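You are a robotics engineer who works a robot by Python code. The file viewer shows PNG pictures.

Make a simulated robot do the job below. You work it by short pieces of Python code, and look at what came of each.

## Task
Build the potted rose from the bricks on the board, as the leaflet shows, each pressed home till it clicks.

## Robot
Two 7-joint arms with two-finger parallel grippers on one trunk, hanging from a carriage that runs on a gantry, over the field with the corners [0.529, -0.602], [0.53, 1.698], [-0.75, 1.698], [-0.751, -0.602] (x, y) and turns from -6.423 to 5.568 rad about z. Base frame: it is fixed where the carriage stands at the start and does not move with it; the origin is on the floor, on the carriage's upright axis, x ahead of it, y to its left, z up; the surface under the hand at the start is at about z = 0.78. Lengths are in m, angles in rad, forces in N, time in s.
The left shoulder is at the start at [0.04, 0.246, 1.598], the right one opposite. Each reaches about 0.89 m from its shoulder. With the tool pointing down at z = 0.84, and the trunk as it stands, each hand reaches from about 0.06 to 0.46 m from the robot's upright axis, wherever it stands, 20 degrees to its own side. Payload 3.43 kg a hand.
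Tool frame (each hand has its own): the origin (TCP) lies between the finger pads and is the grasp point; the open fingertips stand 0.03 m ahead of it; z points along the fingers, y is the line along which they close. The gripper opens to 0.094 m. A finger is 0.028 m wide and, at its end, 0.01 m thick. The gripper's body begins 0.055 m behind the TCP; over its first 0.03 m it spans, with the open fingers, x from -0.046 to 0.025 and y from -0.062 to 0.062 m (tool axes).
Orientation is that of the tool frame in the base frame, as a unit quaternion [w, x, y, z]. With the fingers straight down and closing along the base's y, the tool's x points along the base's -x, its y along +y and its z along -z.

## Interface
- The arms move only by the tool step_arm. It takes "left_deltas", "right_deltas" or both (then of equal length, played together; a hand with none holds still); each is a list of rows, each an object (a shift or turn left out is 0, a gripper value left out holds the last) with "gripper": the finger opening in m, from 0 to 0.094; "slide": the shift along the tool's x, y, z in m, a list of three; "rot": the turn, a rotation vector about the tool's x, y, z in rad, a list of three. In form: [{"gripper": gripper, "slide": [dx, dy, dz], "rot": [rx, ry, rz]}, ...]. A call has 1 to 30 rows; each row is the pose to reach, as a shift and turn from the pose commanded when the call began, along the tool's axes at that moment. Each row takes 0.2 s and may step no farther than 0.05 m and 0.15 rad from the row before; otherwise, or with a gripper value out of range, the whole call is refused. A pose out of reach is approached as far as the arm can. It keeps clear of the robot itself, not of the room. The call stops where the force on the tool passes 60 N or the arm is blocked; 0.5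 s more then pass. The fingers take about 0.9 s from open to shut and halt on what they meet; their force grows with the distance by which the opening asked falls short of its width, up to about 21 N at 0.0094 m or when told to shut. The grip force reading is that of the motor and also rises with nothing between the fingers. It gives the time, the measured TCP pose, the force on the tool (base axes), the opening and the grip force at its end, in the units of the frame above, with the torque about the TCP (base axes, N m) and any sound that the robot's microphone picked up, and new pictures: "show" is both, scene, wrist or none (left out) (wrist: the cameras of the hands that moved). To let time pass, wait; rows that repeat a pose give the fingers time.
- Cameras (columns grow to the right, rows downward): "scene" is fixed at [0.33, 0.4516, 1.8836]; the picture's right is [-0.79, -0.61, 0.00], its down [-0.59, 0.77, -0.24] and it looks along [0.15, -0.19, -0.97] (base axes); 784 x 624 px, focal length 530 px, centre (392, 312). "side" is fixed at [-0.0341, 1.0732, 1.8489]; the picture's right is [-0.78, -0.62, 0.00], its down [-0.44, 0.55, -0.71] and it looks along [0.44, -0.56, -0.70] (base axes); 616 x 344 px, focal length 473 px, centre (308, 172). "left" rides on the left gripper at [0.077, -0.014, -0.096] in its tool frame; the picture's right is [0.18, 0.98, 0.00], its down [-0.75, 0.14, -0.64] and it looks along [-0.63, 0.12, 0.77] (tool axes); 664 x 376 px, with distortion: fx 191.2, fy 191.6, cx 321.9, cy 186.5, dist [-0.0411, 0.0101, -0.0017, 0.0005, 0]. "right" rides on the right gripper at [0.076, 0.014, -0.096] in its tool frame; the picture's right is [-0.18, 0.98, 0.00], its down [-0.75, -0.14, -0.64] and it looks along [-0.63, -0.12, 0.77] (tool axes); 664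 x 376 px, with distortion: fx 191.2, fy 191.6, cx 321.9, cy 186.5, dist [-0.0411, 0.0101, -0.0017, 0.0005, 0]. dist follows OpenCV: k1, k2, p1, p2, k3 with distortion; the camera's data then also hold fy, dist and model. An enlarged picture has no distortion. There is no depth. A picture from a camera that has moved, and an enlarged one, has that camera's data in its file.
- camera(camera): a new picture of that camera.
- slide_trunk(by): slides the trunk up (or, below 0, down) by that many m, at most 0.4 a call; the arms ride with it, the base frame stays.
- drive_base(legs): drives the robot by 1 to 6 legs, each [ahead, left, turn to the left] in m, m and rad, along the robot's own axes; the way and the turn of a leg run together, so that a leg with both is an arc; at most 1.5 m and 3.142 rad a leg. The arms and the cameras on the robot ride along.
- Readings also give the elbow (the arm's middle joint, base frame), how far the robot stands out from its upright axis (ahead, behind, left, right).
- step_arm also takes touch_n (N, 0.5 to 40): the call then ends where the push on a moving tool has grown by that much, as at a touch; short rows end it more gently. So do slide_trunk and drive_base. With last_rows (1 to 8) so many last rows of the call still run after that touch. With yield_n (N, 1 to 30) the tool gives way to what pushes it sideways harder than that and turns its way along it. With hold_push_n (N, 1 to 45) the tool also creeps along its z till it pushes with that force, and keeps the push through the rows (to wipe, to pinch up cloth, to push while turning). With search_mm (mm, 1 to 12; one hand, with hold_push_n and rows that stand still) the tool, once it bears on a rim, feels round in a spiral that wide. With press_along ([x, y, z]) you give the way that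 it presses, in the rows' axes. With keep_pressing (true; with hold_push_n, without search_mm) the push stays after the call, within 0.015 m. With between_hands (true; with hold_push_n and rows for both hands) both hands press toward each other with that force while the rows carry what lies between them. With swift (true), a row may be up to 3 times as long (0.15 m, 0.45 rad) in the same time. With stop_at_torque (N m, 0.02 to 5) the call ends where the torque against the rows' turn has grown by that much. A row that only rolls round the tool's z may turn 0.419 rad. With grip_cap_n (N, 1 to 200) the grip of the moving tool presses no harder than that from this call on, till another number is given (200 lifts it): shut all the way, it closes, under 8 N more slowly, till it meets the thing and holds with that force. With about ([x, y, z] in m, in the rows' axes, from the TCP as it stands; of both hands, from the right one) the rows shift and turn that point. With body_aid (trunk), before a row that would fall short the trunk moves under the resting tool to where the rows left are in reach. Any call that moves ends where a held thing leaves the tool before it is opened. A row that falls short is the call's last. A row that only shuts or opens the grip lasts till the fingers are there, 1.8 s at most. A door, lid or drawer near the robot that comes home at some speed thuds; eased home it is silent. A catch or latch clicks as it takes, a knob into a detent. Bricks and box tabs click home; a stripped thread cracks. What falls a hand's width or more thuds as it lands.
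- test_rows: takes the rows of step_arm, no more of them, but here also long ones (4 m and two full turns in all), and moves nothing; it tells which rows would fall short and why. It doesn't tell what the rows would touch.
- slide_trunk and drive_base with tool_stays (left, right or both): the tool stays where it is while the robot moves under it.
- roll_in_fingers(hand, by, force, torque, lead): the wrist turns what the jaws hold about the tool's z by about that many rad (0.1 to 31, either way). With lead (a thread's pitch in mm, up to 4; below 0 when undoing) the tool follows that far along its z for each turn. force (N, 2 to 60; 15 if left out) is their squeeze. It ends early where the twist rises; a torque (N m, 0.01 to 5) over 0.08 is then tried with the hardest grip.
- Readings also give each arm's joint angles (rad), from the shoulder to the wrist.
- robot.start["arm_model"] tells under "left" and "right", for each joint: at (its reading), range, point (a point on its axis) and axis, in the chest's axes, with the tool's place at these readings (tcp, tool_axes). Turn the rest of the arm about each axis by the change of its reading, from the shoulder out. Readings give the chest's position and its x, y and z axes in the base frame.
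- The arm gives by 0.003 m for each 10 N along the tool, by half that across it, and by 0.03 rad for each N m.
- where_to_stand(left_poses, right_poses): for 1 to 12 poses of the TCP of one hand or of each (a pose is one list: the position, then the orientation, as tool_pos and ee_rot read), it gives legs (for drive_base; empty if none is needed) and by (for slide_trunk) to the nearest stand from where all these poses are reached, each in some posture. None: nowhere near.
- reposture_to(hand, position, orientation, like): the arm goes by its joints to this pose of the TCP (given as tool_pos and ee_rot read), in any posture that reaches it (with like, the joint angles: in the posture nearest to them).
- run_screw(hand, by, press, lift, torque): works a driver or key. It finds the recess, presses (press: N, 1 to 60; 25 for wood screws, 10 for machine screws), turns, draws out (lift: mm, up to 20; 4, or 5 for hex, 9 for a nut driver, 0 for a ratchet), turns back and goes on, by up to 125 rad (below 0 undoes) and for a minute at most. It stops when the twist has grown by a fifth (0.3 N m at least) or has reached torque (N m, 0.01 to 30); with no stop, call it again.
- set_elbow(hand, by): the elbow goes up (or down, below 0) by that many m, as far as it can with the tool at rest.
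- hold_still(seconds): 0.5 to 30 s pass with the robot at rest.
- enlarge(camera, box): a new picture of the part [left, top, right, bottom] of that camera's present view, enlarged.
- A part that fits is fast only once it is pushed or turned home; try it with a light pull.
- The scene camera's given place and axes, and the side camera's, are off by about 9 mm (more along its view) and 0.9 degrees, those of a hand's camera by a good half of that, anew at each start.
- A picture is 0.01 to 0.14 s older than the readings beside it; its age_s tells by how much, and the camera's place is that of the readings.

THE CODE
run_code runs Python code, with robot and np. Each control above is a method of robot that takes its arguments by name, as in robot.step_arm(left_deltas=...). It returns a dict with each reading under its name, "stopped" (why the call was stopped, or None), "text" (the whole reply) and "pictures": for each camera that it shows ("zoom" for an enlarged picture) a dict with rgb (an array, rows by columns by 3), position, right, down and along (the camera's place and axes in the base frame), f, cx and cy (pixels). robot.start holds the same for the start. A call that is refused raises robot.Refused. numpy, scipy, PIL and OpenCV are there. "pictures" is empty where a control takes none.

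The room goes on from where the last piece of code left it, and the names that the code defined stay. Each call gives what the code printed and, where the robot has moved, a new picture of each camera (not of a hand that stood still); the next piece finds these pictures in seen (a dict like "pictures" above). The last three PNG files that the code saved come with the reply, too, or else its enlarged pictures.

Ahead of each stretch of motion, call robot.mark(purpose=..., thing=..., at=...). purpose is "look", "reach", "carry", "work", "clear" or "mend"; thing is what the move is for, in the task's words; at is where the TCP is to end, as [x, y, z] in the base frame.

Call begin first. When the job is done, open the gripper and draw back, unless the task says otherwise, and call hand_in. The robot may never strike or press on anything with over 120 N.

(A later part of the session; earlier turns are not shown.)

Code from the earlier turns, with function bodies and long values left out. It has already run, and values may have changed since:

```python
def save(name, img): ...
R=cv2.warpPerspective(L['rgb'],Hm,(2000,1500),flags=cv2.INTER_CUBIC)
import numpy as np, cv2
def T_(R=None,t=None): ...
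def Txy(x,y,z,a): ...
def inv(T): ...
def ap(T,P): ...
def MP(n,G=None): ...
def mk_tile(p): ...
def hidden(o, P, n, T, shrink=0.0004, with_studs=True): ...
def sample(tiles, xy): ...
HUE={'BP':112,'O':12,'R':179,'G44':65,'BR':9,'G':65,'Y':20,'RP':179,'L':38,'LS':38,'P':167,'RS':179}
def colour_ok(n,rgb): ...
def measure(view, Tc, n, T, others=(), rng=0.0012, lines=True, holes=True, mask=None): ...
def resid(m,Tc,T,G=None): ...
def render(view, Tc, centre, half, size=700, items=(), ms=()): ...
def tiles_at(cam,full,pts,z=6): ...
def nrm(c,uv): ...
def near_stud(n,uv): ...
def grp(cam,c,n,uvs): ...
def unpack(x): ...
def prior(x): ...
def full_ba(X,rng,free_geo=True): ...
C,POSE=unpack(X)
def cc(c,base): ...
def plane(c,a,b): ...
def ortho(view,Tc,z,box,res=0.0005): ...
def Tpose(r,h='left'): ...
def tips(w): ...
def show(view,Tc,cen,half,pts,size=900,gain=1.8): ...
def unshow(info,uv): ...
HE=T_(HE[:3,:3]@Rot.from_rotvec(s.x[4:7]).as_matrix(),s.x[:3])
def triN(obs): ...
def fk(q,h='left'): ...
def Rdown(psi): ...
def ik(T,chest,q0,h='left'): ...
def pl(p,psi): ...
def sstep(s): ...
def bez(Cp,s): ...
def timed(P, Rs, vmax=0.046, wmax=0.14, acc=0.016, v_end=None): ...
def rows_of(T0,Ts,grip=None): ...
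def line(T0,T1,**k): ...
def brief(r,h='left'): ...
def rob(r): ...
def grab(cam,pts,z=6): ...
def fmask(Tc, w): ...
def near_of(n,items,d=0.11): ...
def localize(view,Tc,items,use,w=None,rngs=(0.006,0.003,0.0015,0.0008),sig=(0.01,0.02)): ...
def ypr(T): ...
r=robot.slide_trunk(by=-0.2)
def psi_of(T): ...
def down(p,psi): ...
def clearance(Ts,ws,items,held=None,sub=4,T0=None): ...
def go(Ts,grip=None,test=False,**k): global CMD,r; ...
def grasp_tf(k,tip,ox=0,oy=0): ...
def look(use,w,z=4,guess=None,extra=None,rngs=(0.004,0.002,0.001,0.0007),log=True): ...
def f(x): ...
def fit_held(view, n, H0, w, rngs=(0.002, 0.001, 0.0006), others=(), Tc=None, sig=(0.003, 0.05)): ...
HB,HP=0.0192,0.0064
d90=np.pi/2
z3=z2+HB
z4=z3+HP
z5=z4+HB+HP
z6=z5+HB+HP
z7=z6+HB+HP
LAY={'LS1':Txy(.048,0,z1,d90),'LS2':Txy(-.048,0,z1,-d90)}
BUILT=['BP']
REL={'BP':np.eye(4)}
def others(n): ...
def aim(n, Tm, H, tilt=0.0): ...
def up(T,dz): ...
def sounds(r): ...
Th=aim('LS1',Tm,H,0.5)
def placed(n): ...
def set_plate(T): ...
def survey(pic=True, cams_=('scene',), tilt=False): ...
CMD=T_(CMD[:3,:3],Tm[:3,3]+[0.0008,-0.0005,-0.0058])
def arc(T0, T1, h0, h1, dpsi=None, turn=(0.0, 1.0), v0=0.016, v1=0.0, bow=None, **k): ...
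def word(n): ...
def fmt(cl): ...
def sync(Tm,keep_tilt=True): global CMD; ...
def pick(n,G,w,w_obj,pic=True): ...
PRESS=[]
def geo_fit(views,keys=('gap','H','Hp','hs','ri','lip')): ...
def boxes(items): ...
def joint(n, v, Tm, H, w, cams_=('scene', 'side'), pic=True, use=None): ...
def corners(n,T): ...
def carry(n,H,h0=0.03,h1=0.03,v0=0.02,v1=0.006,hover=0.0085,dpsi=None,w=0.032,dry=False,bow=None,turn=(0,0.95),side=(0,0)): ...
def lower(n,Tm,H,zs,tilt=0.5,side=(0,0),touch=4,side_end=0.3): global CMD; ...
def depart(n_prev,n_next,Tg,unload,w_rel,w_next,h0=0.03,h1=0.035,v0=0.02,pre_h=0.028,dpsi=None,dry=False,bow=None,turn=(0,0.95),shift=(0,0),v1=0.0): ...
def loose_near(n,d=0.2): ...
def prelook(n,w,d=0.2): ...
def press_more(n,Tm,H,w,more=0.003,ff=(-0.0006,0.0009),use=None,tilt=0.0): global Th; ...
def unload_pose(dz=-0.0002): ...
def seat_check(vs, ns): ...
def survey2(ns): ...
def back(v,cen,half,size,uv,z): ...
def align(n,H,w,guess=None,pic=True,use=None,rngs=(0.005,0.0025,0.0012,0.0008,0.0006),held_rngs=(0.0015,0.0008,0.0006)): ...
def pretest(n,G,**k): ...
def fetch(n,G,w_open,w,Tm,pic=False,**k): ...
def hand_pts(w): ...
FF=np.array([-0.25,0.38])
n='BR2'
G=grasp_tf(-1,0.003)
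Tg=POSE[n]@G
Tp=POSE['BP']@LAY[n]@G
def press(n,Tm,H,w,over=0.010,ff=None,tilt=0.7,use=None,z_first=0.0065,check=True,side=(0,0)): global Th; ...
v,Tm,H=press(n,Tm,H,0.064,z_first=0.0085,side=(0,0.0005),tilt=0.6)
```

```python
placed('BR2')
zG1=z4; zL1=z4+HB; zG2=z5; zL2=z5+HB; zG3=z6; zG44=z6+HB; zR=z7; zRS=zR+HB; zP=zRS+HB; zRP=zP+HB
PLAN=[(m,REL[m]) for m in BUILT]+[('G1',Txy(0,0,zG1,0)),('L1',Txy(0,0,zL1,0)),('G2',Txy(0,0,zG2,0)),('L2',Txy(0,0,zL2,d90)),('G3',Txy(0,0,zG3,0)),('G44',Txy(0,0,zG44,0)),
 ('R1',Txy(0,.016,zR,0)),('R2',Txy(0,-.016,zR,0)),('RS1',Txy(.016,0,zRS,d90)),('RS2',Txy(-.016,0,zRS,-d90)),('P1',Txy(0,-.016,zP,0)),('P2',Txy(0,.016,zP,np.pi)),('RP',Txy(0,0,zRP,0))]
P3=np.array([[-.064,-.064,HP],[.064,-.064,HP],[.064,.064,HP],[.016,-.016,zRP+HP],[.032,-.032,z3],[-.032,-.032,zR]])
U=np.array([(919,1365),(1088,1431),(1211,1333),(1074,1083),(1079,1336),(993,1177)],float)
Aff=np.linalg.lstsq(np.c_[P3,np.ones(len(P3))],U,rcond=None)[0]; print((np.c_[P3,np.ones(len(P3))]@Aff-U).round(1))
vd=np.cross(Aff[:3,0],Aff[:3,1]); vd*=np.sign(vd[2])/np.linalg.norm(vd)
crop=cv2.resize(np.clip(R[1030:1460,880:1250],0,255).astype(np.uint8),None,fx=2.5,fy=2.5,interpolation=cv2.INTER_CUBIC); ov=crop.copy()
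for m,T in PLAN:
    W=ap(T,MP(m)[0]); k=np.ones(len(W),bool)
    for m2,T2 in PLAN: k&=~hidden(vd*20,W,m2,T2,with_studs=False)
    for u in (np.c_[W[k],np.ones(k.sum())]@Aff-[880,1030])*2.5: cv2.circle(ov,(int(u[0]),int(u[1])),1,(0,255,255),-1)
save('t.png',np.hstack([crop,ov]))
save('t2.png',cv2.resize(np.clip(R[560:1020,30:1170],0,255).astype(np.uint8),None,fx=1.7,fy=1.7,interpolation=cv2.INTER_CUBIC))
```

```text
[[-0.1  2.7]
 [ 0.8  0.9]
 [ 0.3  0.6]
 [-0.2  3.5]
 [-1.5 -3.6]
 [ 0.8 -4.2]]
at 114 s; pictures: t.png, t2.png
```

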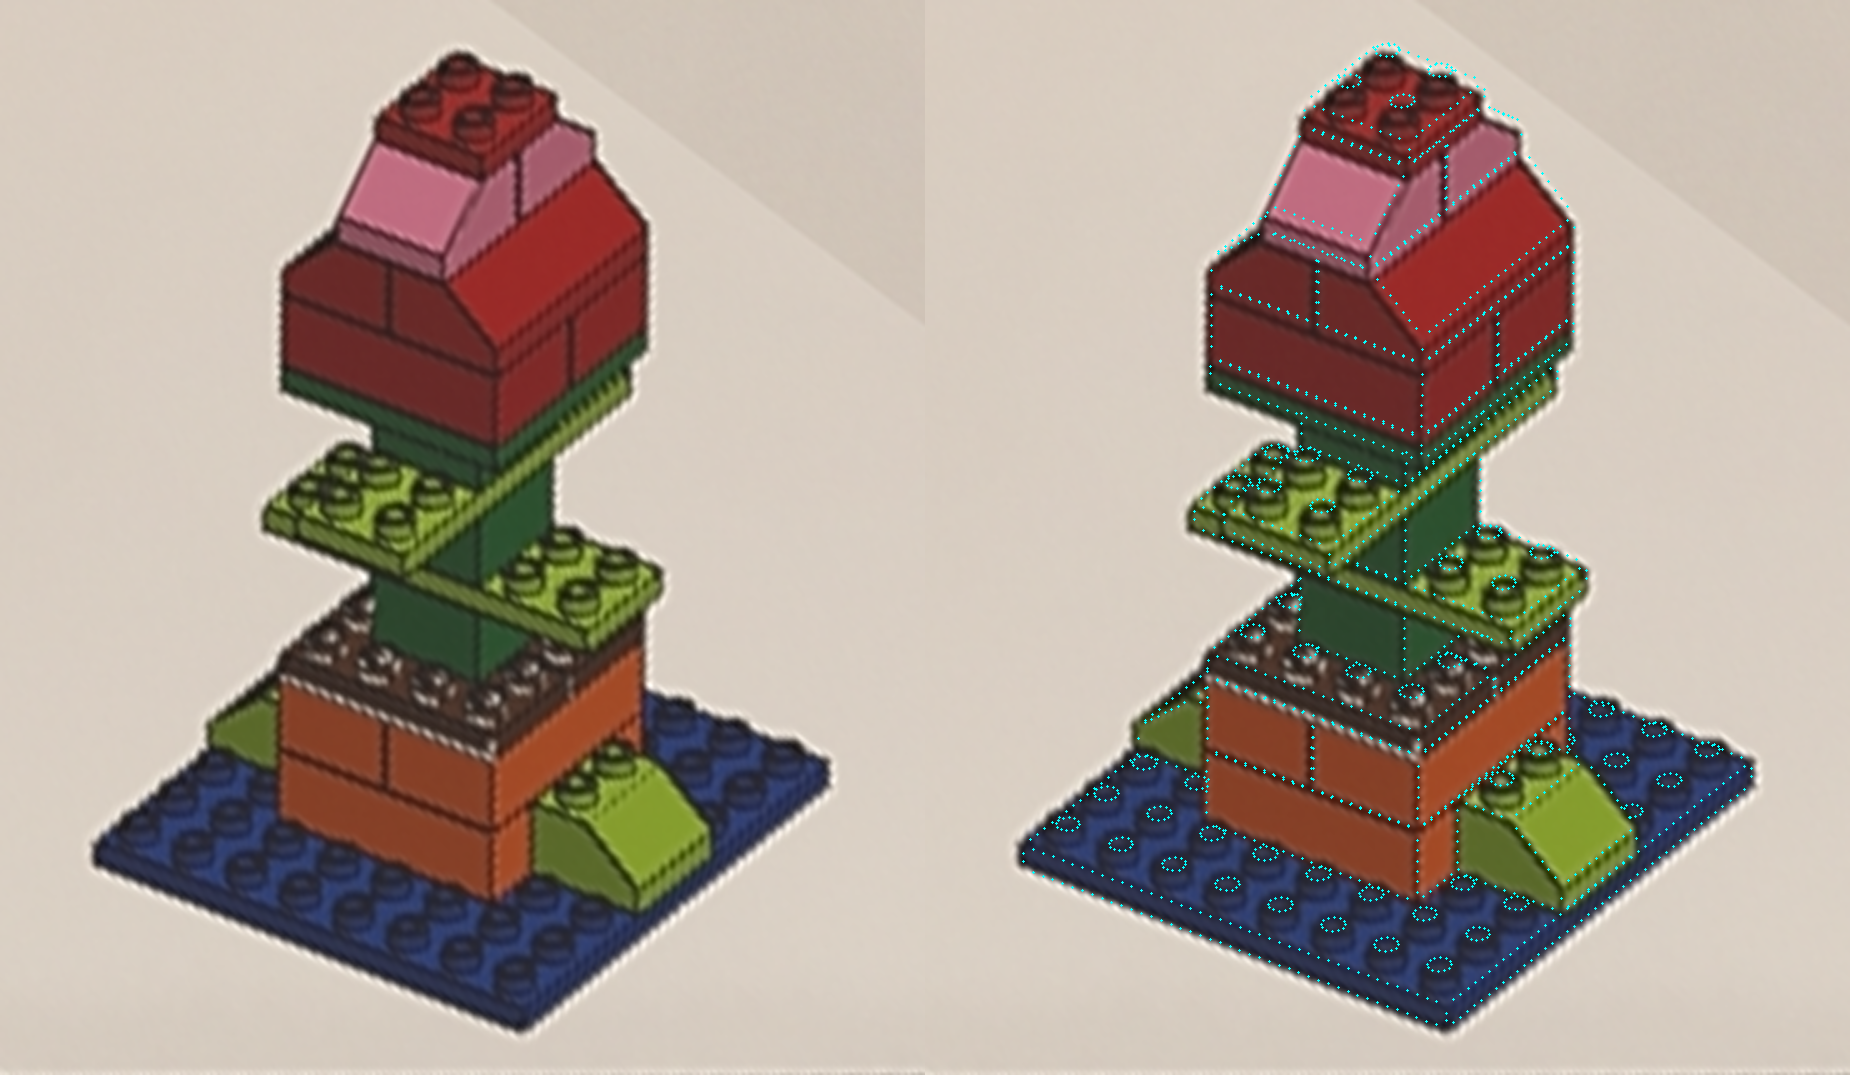

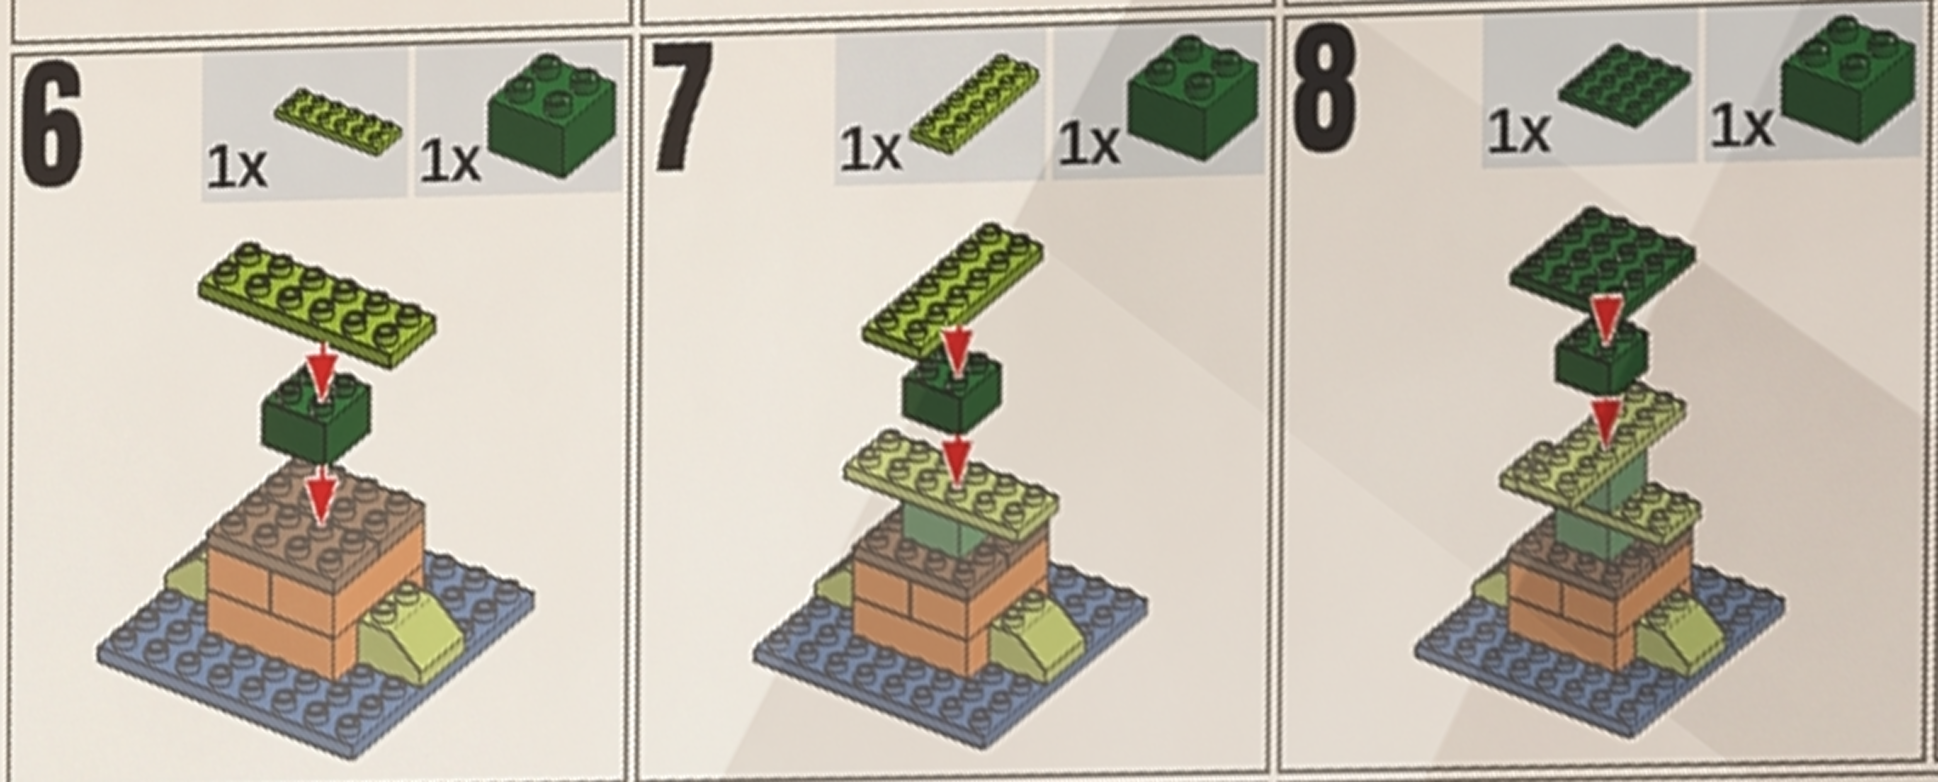

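```python
LAY['G3']=Txy(0,0,zG1,np.pi)
n='G3'; G=grasp_tf(1,0.009); Tg=POSE[n]@G; Tp=POSE['BP']@LAY[n]@G; print(ypr(Tg),ypr(Tp),fmt(clearance([Tp],[0.032],others(n),T0=up(Tp,0.03))))
depart('BR2',n,Tg,unload_pose(),0.076,0.046,pre_h=0.028,h1=0.04,v0=0.016)
survey2(['BR2'])
v,Tm=prelook(n,0.046,d=0.27)
```

```text
[-67.6898832   0.          0.       ] [-73.98591675   0.           0.        ] BR1:2.8@1 BR2:2.8@1 O3:9.2@1 O4:9.2@1
20 rows; top z 0.893 turn 6 BR2:2.8@1 BR1:3.9@1 O3:4.0@1 O4:9.8@1 | at grasp P2:29.5@1 G2:49.8@1 rim2:55.9@1 rim1:82.8@1
t 114.8 stop: None pos [0.5442, -0.0915, 0.8559] ypr [-7.365e+01  4.800e-01  7.000e-02] F [-0.1, -0.1, -0.1] M [0.01, -0.01, -0.01] w 0.0762 gF 0.0 q [1.042, 0.112, -1.672, 1.148, -1.204, -0.41, 1.707]
[]
t 119.2 stop: None pos [0.694, 0.6507, 0.8549] ypr [-67.41  -0.13  -0.19] F [0.4, 0.5, 0.0] M [0.01, 0.01, 0.01] w 0.0461 gF 0.0 q [0.838, 1.279, -1.829, 0.82, -0.656, 0.426, 0.613]
[] elbow [0.4915, 0.5389, 1.3098]
survey: fit 0.080 n=868; plate moved mm [-0.24 -0.27] deg 0.10 now [ 0.5472 -0.1013] 16.12
  seat BR2 [('scene', 131), ('side', 120)] [ 0.09 -0.46  0.01] [-1.78 -0.18  0.07]
look: med 0.048 mm, 5 bricks tool [0.6929 0.6556 0.8563] [-67.39  -0.07  -0.3 ] minus CMD mm [1.   0.95 0.67] yaw 0.30 minus read [-1.1  4.9  1.4]
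at 119 s; pictures: scene, left, side, sv.png, t.png
```

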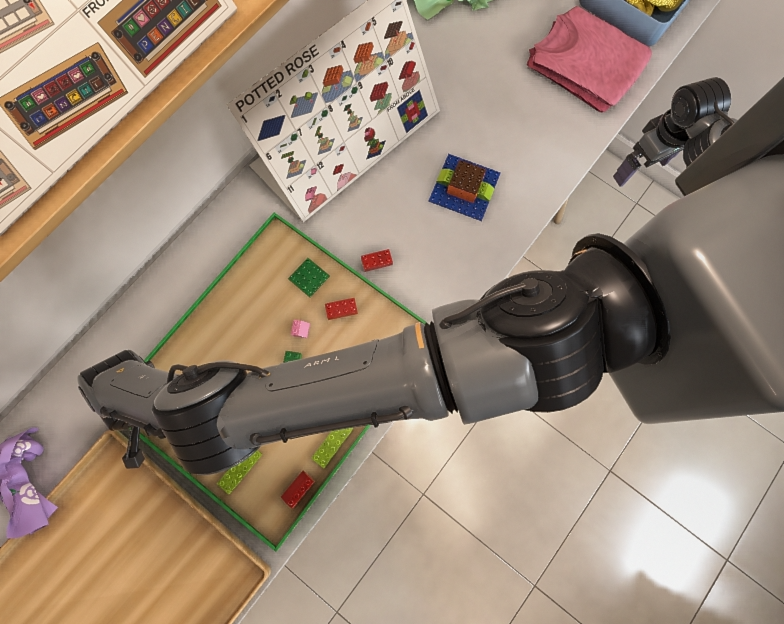

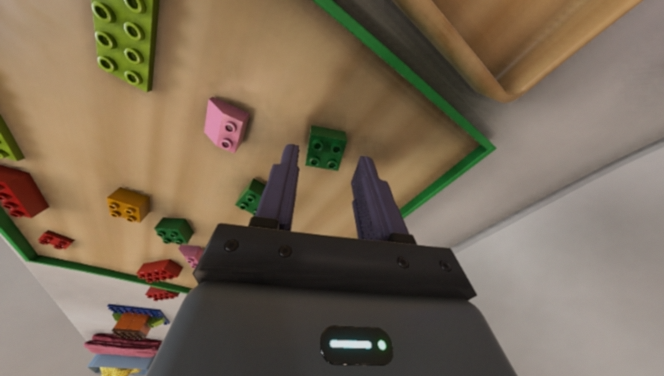

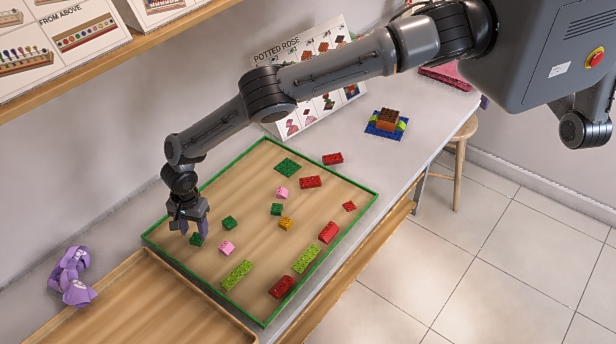

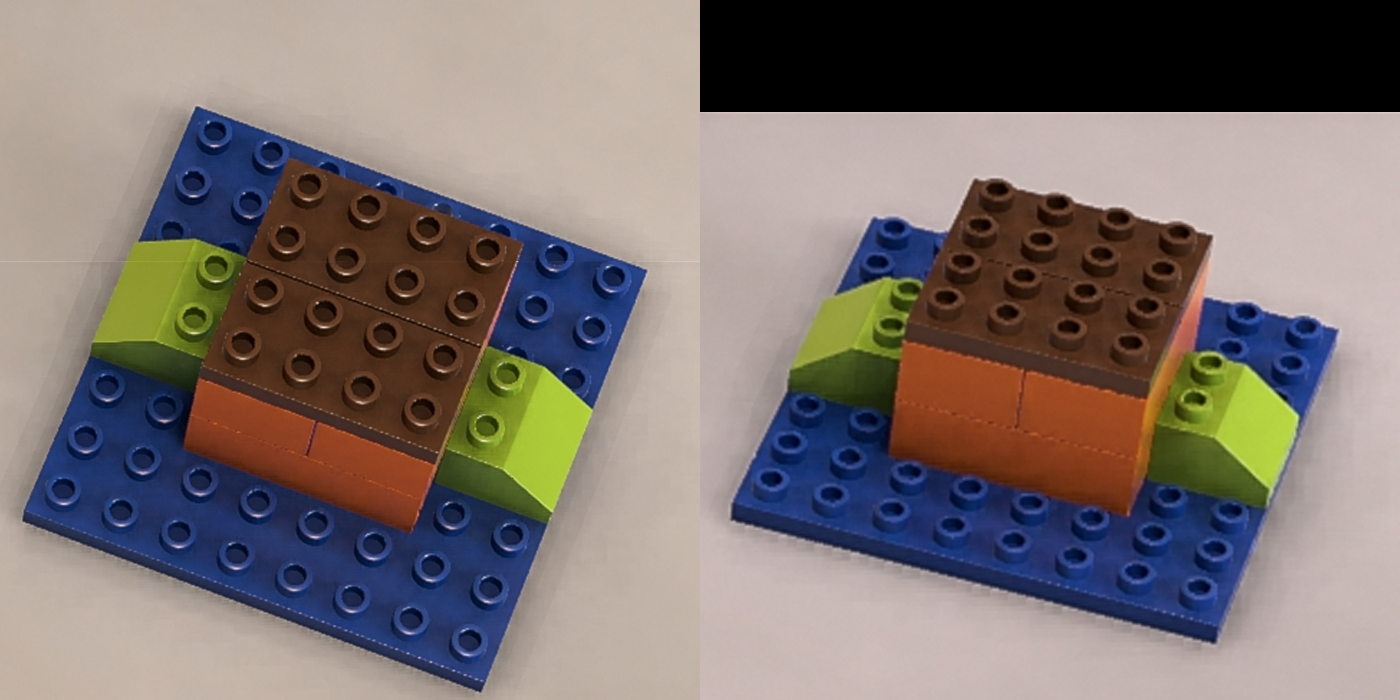

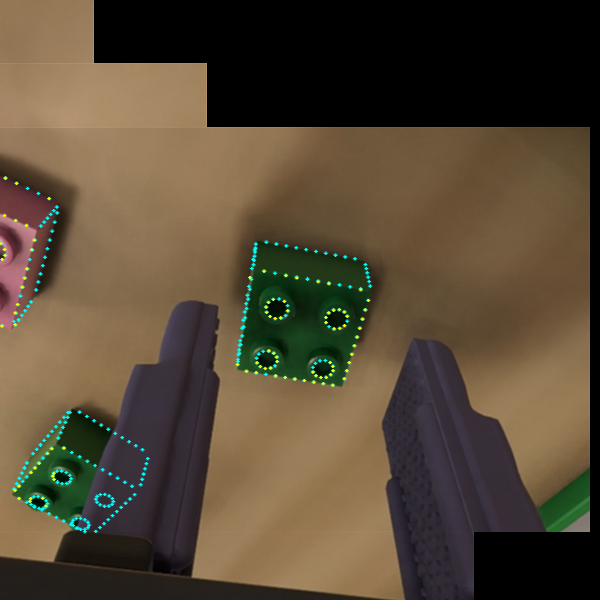

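```python
def colour_ok(n,rgb):
    hsv=cv2.cvtColor(np.nan_to_num(rgb).astype(np.uint8)[None],cv2.COLOR_RGB2HSV)[0].astype(float); k=n if n in HUE else n[:-1]
    h={'G':60,'G44':60}.get(k,HUE[k]); dh=np.abs((hsv[:,0]-h+90)%180-90)
    return (dh<{'G':22,'G44':22,'P':16}.get(k,13))&(hsv[:,1]>{'P':40,'BP':130,'BR':55}.get(k,85))
v,Tm,H=fetch(n,G,0.046,0.032,Tm,pic=True,v0=0.028,h0=0.04,h1=0.03,v1=0.008)
items=[(m,POSE[m]) for m in BUILT]+[(n,Tm@H)]
for m_ in ['BR1','BR2']:
    m=measure(v,v['Tc'],m_,POSE[m_],items,rng=0.001,mask=fmask(v['Tc'],0.032))
    if m is not None:
        e=resid(m,v['Tc'],POSE[m_])*m['sig']*m['z']*1e3; print(m_,len(e),'median |res| mm',np.median(np.abs(e)).round(3),'90%',np.percentile(np.abs(e),90).round(3))
```

```text
down P2:29.5@4 G2:49.8@4 rim2:55.9@4 rim1:82.8@4
t 121.4 stop: None pos [0.6908, 0.6497, 0.8257] ypr [-6.782e+01 -6.000e-02 -1.000e-01] F [-0.2, -0.1, 0.5] M [0.02, 0.0, 0.01] w 0.0307 gF 21.2 q [0.757, 1.187, -1.829, 0.696, -0.588, 0.48, 0.635]
[] [-0.25, -0.18, -0.04]
held fit 0.032 n=76 shift [0.1  0.09 0.05] deg [-0.09 -0.01  0.06]
21 rows; top z 0.903 turn -6 BR2:4.1@21 BR1:4.1@21 O4:10.5@21 O3:10.5@21
t 126.1 stop: None pos [0.5465, -0.1059, 0.8767] ypr [-7.406e+01  1.600e-01  2.000e-02] F [0.7, 0.3, -0.4] M [-0.01, 0.0, 0.04] w 0.0307 gF 20.8 q [1.082, 0.091, -1.658, 1.154, -1.244, -0.389, 1.733]
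[]
align: fits 0.055/0.039 mm n=424/73 | brick off A,B,z mm [-1.36  0.64  8.36] rot(A,B,z) deg [ 0.25 -0.04  0.05] | tool-CMD [-1.46  0.21  0.  ] [-0.09  0.03 -0.04] | H [ 0.1   0.1  39.19]
BR1 2 median |res| mm 0.293 90% 0.402
BR2 91 median |res| mm 0.047 90% 0.137
at 126 s; pictures: scene, left, side, held.png, al.png
```

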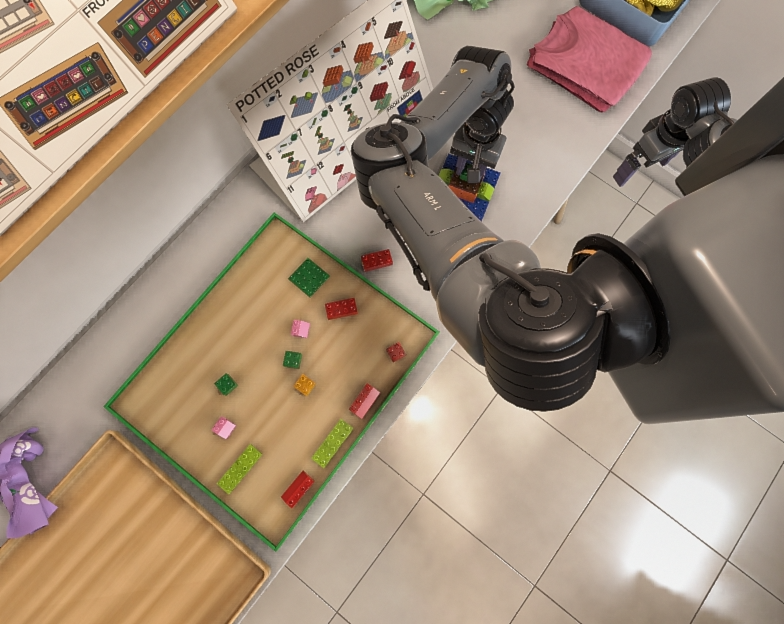

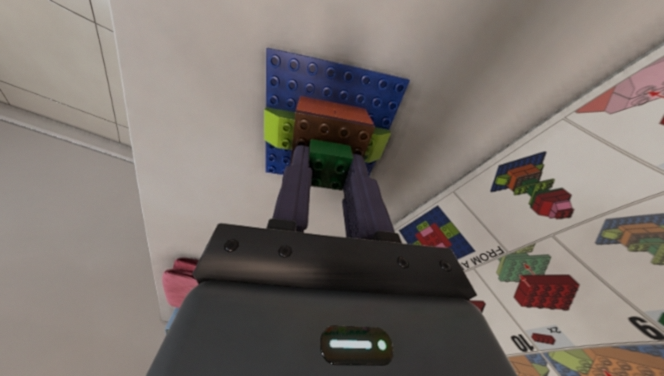

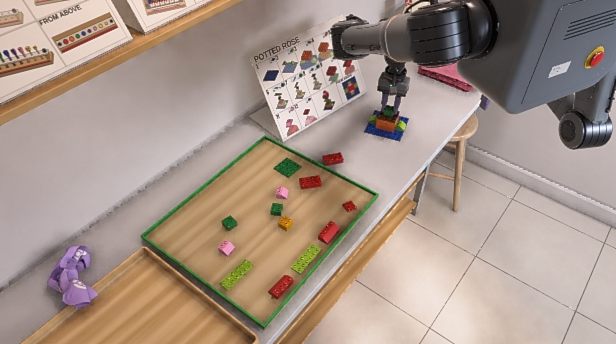

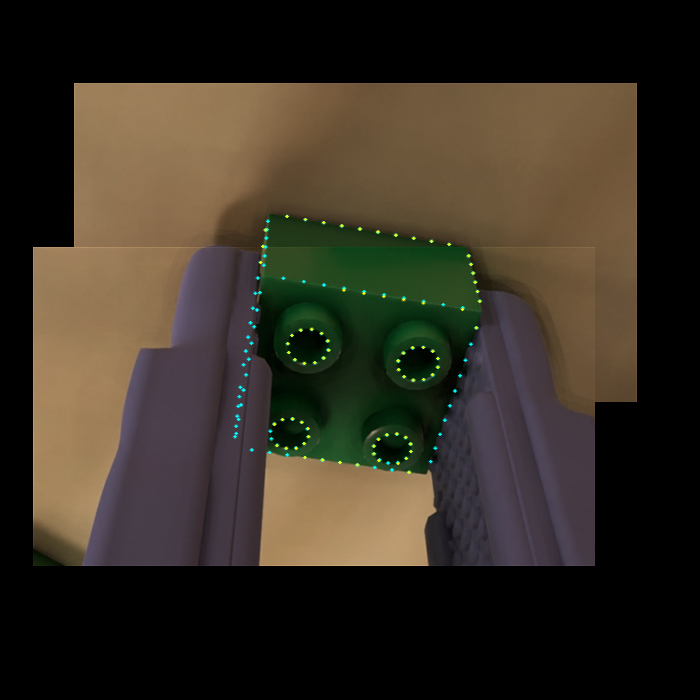

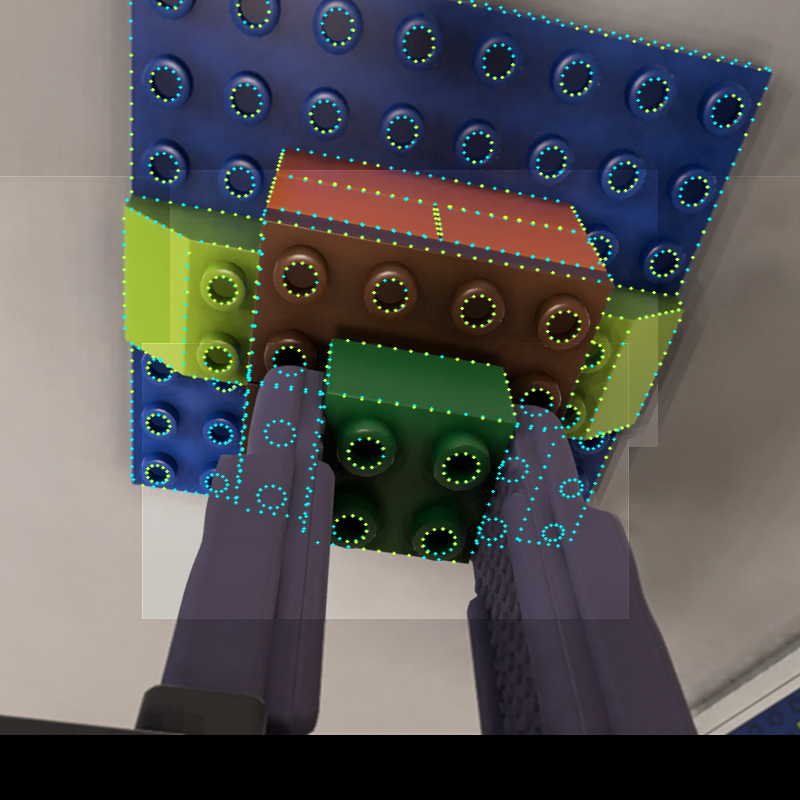

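```python
v,Tm,H=press(n,Tm,H,0.032,over=0.009,tilt=0.5)
```

```text
t 127.9 stop: None pos [0.5479, -0.1051, 0.8685] ypr [-7.39e+01 -2.00e-02  1.60e-01] F [0.1, 0.1, 21.9] M [0.12, 0.05, 0.04] w 0.0307 gF 21.1 q [1.068, 0.087, -1.663, 1.133, -1.222, -0.394, 1.712]
['heard: click'] mean F [0.37, 0.19, 21.64]
align: fits 0.060/0.032 mm n=448/71 | brick off A,B,z mm [ 0.02 -0.19 -0.19] rot(A,B,z) deg [-0.09  0.16 -0.25] | tool-CMD [ 0.77 -3.25  8.95] [-0.23 -0.04  0.04] | H [-0.    0.09 39.31]
at 128 s; pictures: scene, left, side, al.png
```

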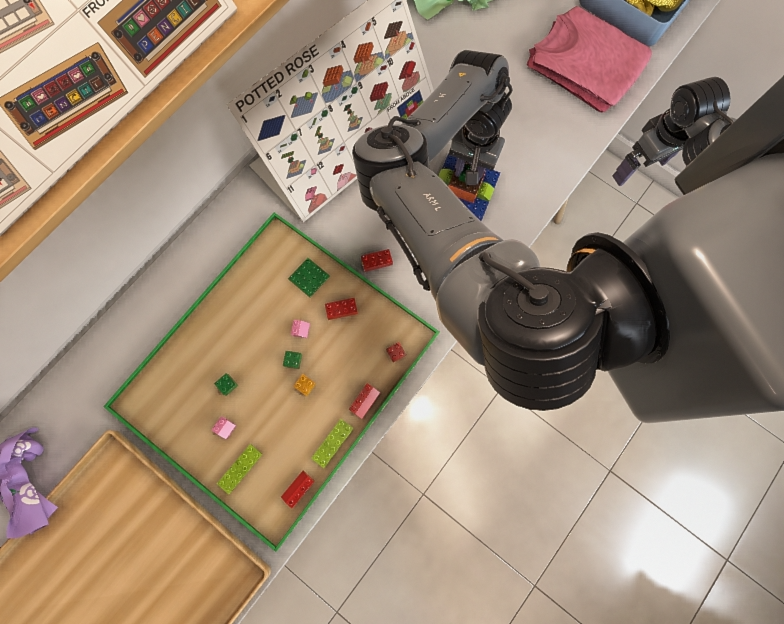

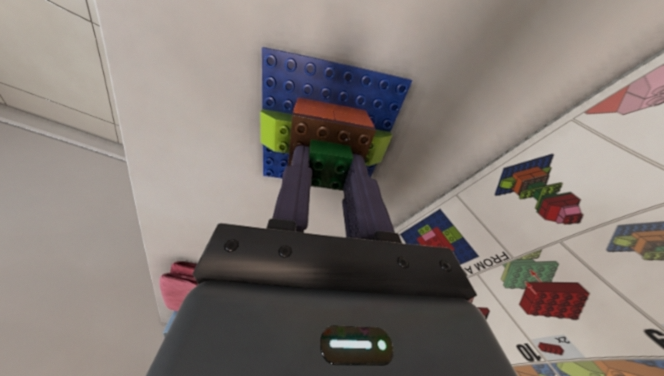

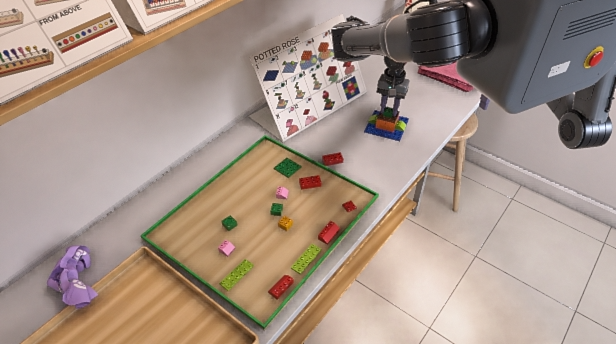

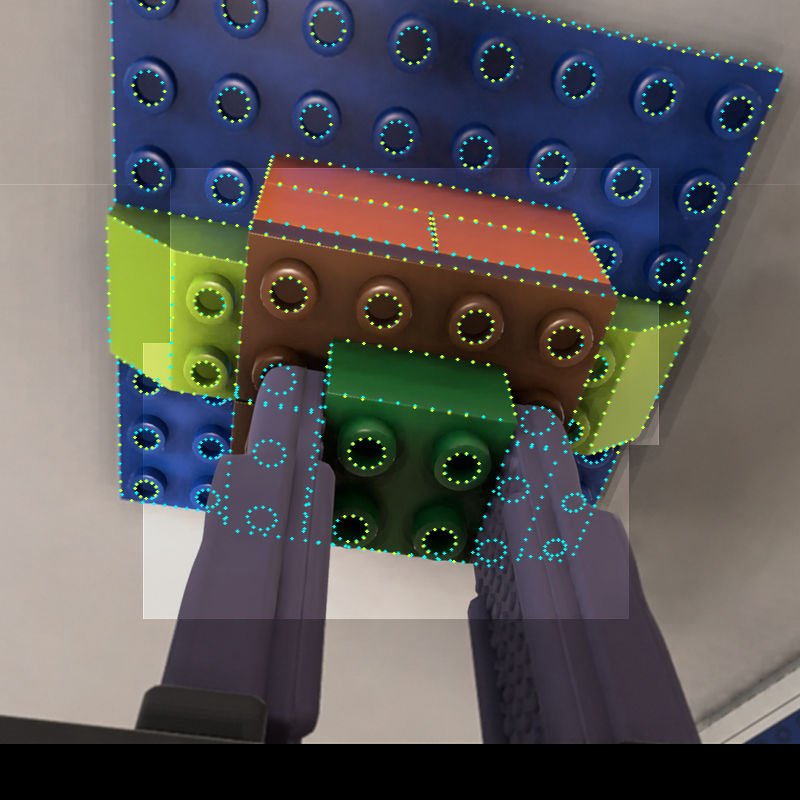

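```python
placed('G3')
LAY['L2']=Txy(0,0,zL1,0)
n='L2'; G=grasp_tf(2,0.003); Tg=POSE[n]@G; Tp=POSE['BP']@LAY[n]@G; print(ypr(Tg),ypr(Tp),fmt(clearance([Tp],[0.032],others(n),T0=up(Tp,0.03))))
depart('G3',n,Tg,unload_pose(),0.046,0.046,pre_h=0.024,h1=0.05,v0=0.022,h0=0.025)
survey2(['G3'])
v,Tm=prelook(n,0.046,d=0.27)
```

```text
[-90.36657019   0.           0.        ] [-163.8813265    0.           0.       ] G3:1.2@1 BR1:16.0@1 BR2:16.0@1 O3:22.4@1
21 rows; top z 0.905 turn -16 BR2:5.1@1 BR1:5.1@1 G3:5.7@2 O3:11.5@1 | at grasp P2:22.3@1 rim2:53.1@1 RS2:56.9@1 G2:97.5@1
t 128.7 stop: None pos [0.5475, -0.1048, 0.8685] ypr [-7.39e+01 -2.00e-02  1.60e-01] F [0.8, 0.1, 0.6] M [0.02, -0.06, -0.01] w 0.0456 gF 0.2 q [1.068, 0.087, -1.662, 1.133, -1.223, -0.394, 1.712]
[]
t 133.4 stop: None pos [0.5318, 0.6612, 0.8439] ypr [-90.32  -0.16   0.  ] F [-0.7, -0.4, 0.0] M [0.01, 0.0, 0.03] w 0.0456 gF 0.0 q [0.66, 1.583, -1.972, 1.375, -0.264, 0.202, 0.37]
[] elbow [0.4244, 0.5986, 1.3697]
survey: fit 0.079 n=899; plate moved mm [-0.35  0.56] deg -0.01 now [ 0.5469 -0.1008] 16.11
  seat G3 [('scene', 95), ('side', 78)] [ 0.05 -0.26 -0.04] [-0.55 -0.03 -0.31]
look: med 0.056 mm, 5 bricks tool [0.5318 0.6654 0.8454] [-90.48  -0.28  -0.23] minus CMD mm [ 0.25  0.12 -0.24] yaw -0.12 minus read [-0.   4.2  1.5]
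at 133 s; pictures: scene, left, side, sv.png, t.png
```

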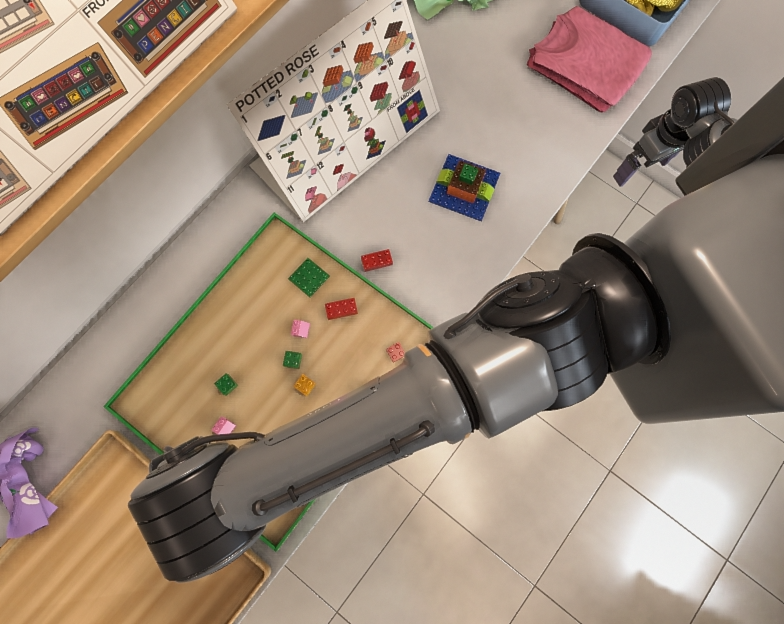

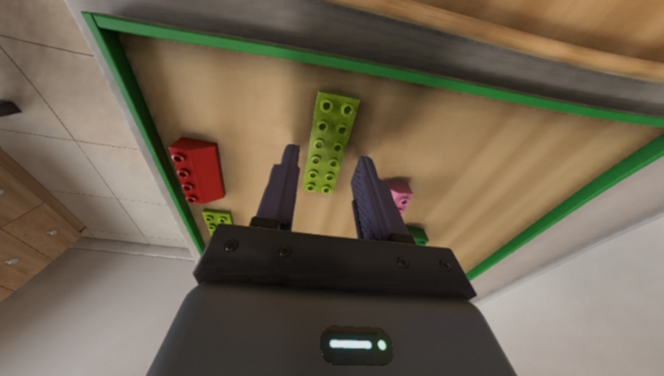

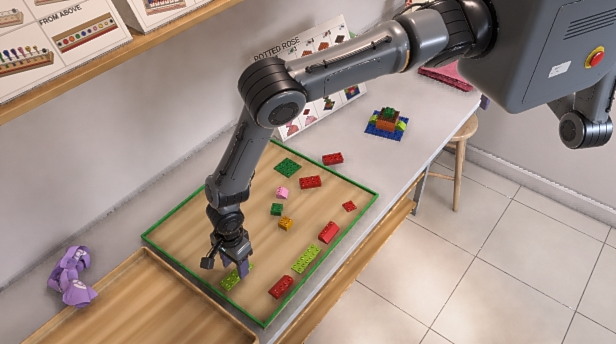

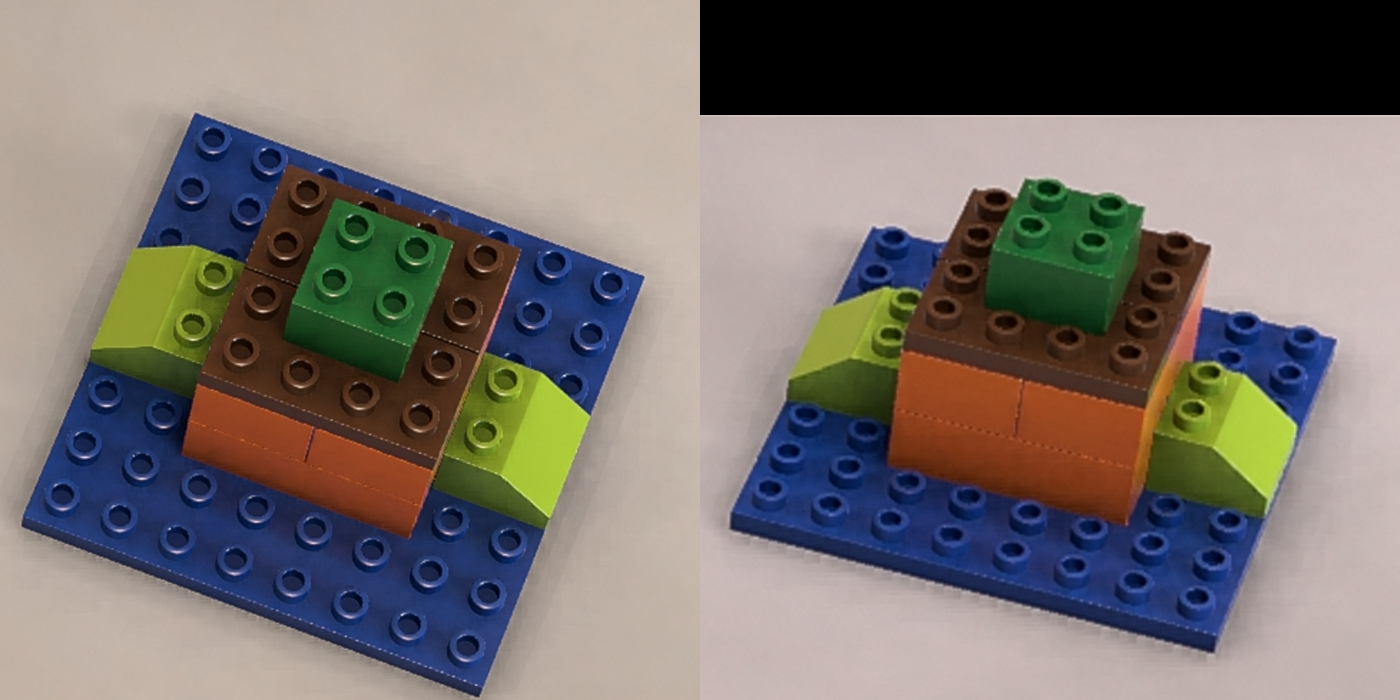

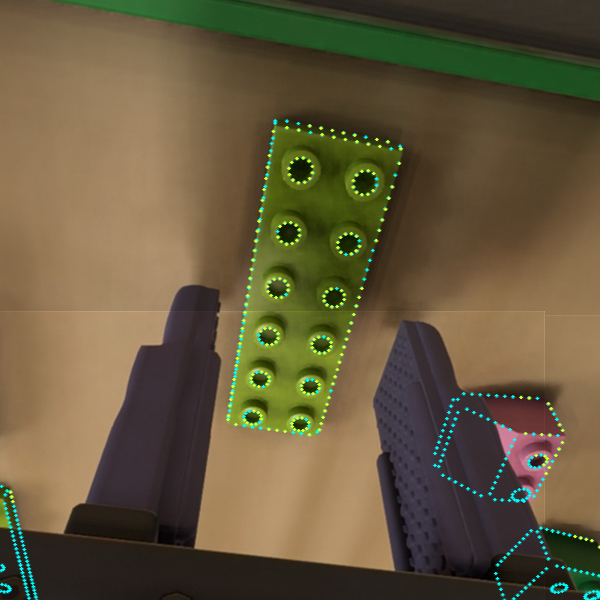

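```python
v,Tm,H=fetch(n,G,0.046,0.032,Tm,pic=False,v0=0.03,h0=0.05,h1=0.03,v1=0.008)
```

```text
down P2:22.3@4 rim2:53.0@2 RS2:56.9@4 G2:97.5@4
t 135.5 stop: None pos [0.5314, 0.6612, 0.8195] ypr [-90.32   0.     0.  ] F [0.5, 0.4, -0.5] M [0.0, 0.0, -0.01] w 0.0309 gF 21.0 q [0.616, 1.506, -1.995, 1.3, -0.199, 0.216, 0.414]
[] [0.02, 0.18, 0.16]
held fit 0.032 n=178 shift [-0.49  0.1  -0.37] deg [-0.37  0.16 -0.05]
21 rows; top z 0.914 turn -74 G3:4.0@21 rim2:20.1@1 BR2:23.1@21 BR1:23.3@21
t 140.3 stop: None pos [0.5483, -0.1043, 0.8901] ypr [-1.639e+02  2.000e-02 -1.100e-01] F [-0.4, -0.4, 0.4] M [0.01, 0.0, 0.01] w 0.0307 gF 20.8 q [1.173, 0.089, -1.777, 1.21, -1.204, -0.286, 0.255]
[]
align: fits 0.050/0.046 mm n=368/162 | brick off A,B,z mm [ 1.22 -0.35  4.98] rot(A,B,z) deg [ 0.27  0.01 -0.03] | tool-CMD [ 1.1  -0.22  0.47] [ 0.07  0.08 -0.1 ] | H [-0.32 -0.   36.62]
at 140 s; pictures: scene, left, side, al.png
```

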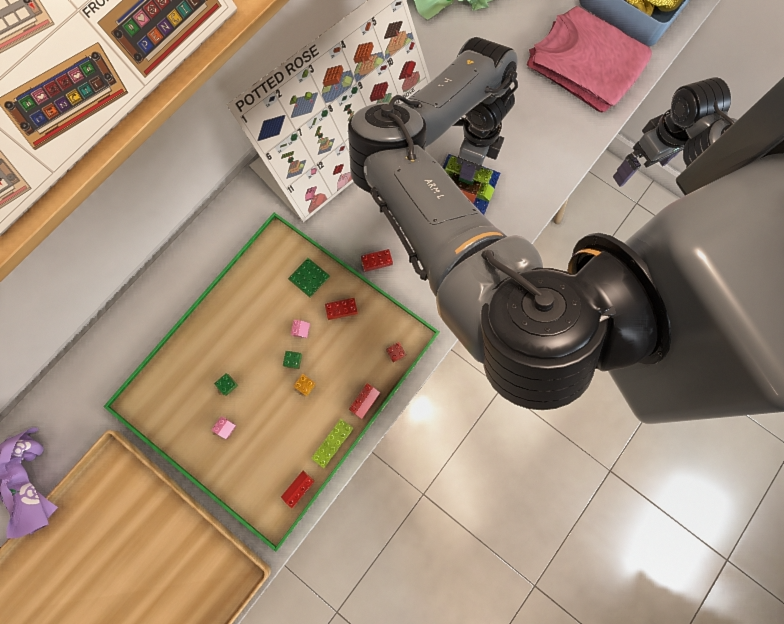

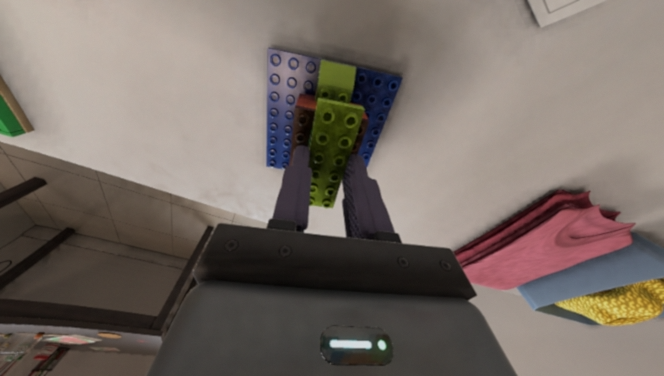

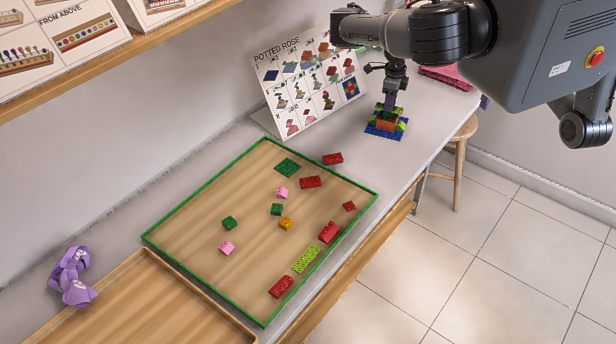

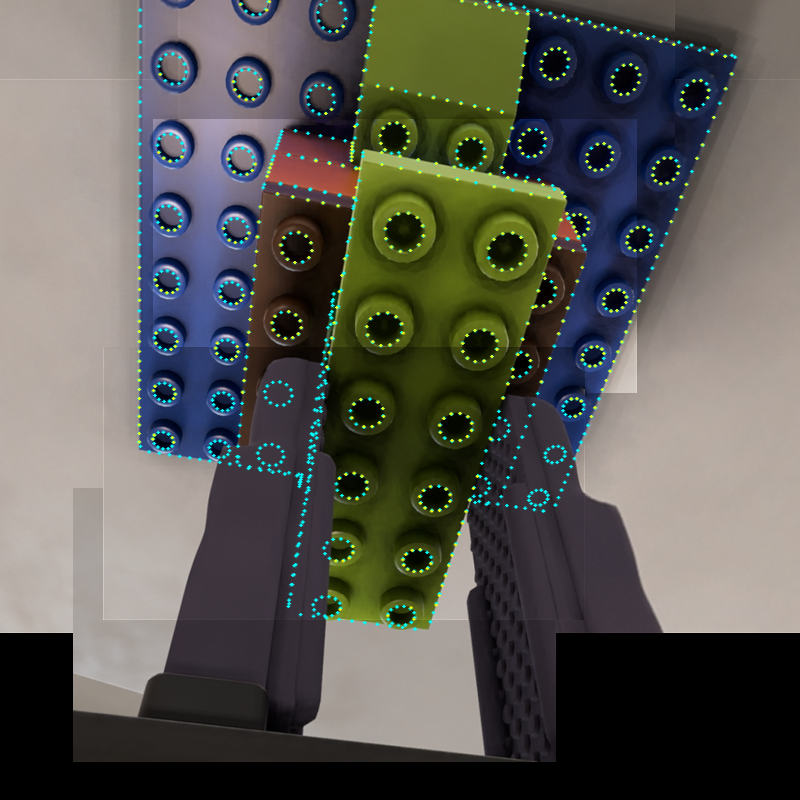

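```python
Tm2,H2=joint(n,v,Tm,H,0.032)
a=render(v,HE,np.array([0,0,0.033]),0.05,900); b=render(v,HE,np.array([0,0,0.033]),0.05,900,[(n,H)])
save('t.png',np.clip(np.hstack([a,b])*1.5,0,255))
```

```text
joint: pts on brick [('h', 188), ('scene', 57), ('side', 118)] on model {'scene': 251, 'side': 631} | off [ 1.23 -0.4   4.81] rot [ 0.18 -0.16  0.03] H [-0.32  0.05 36.77]
at 140 s; pictures: jt.png, t.png
```

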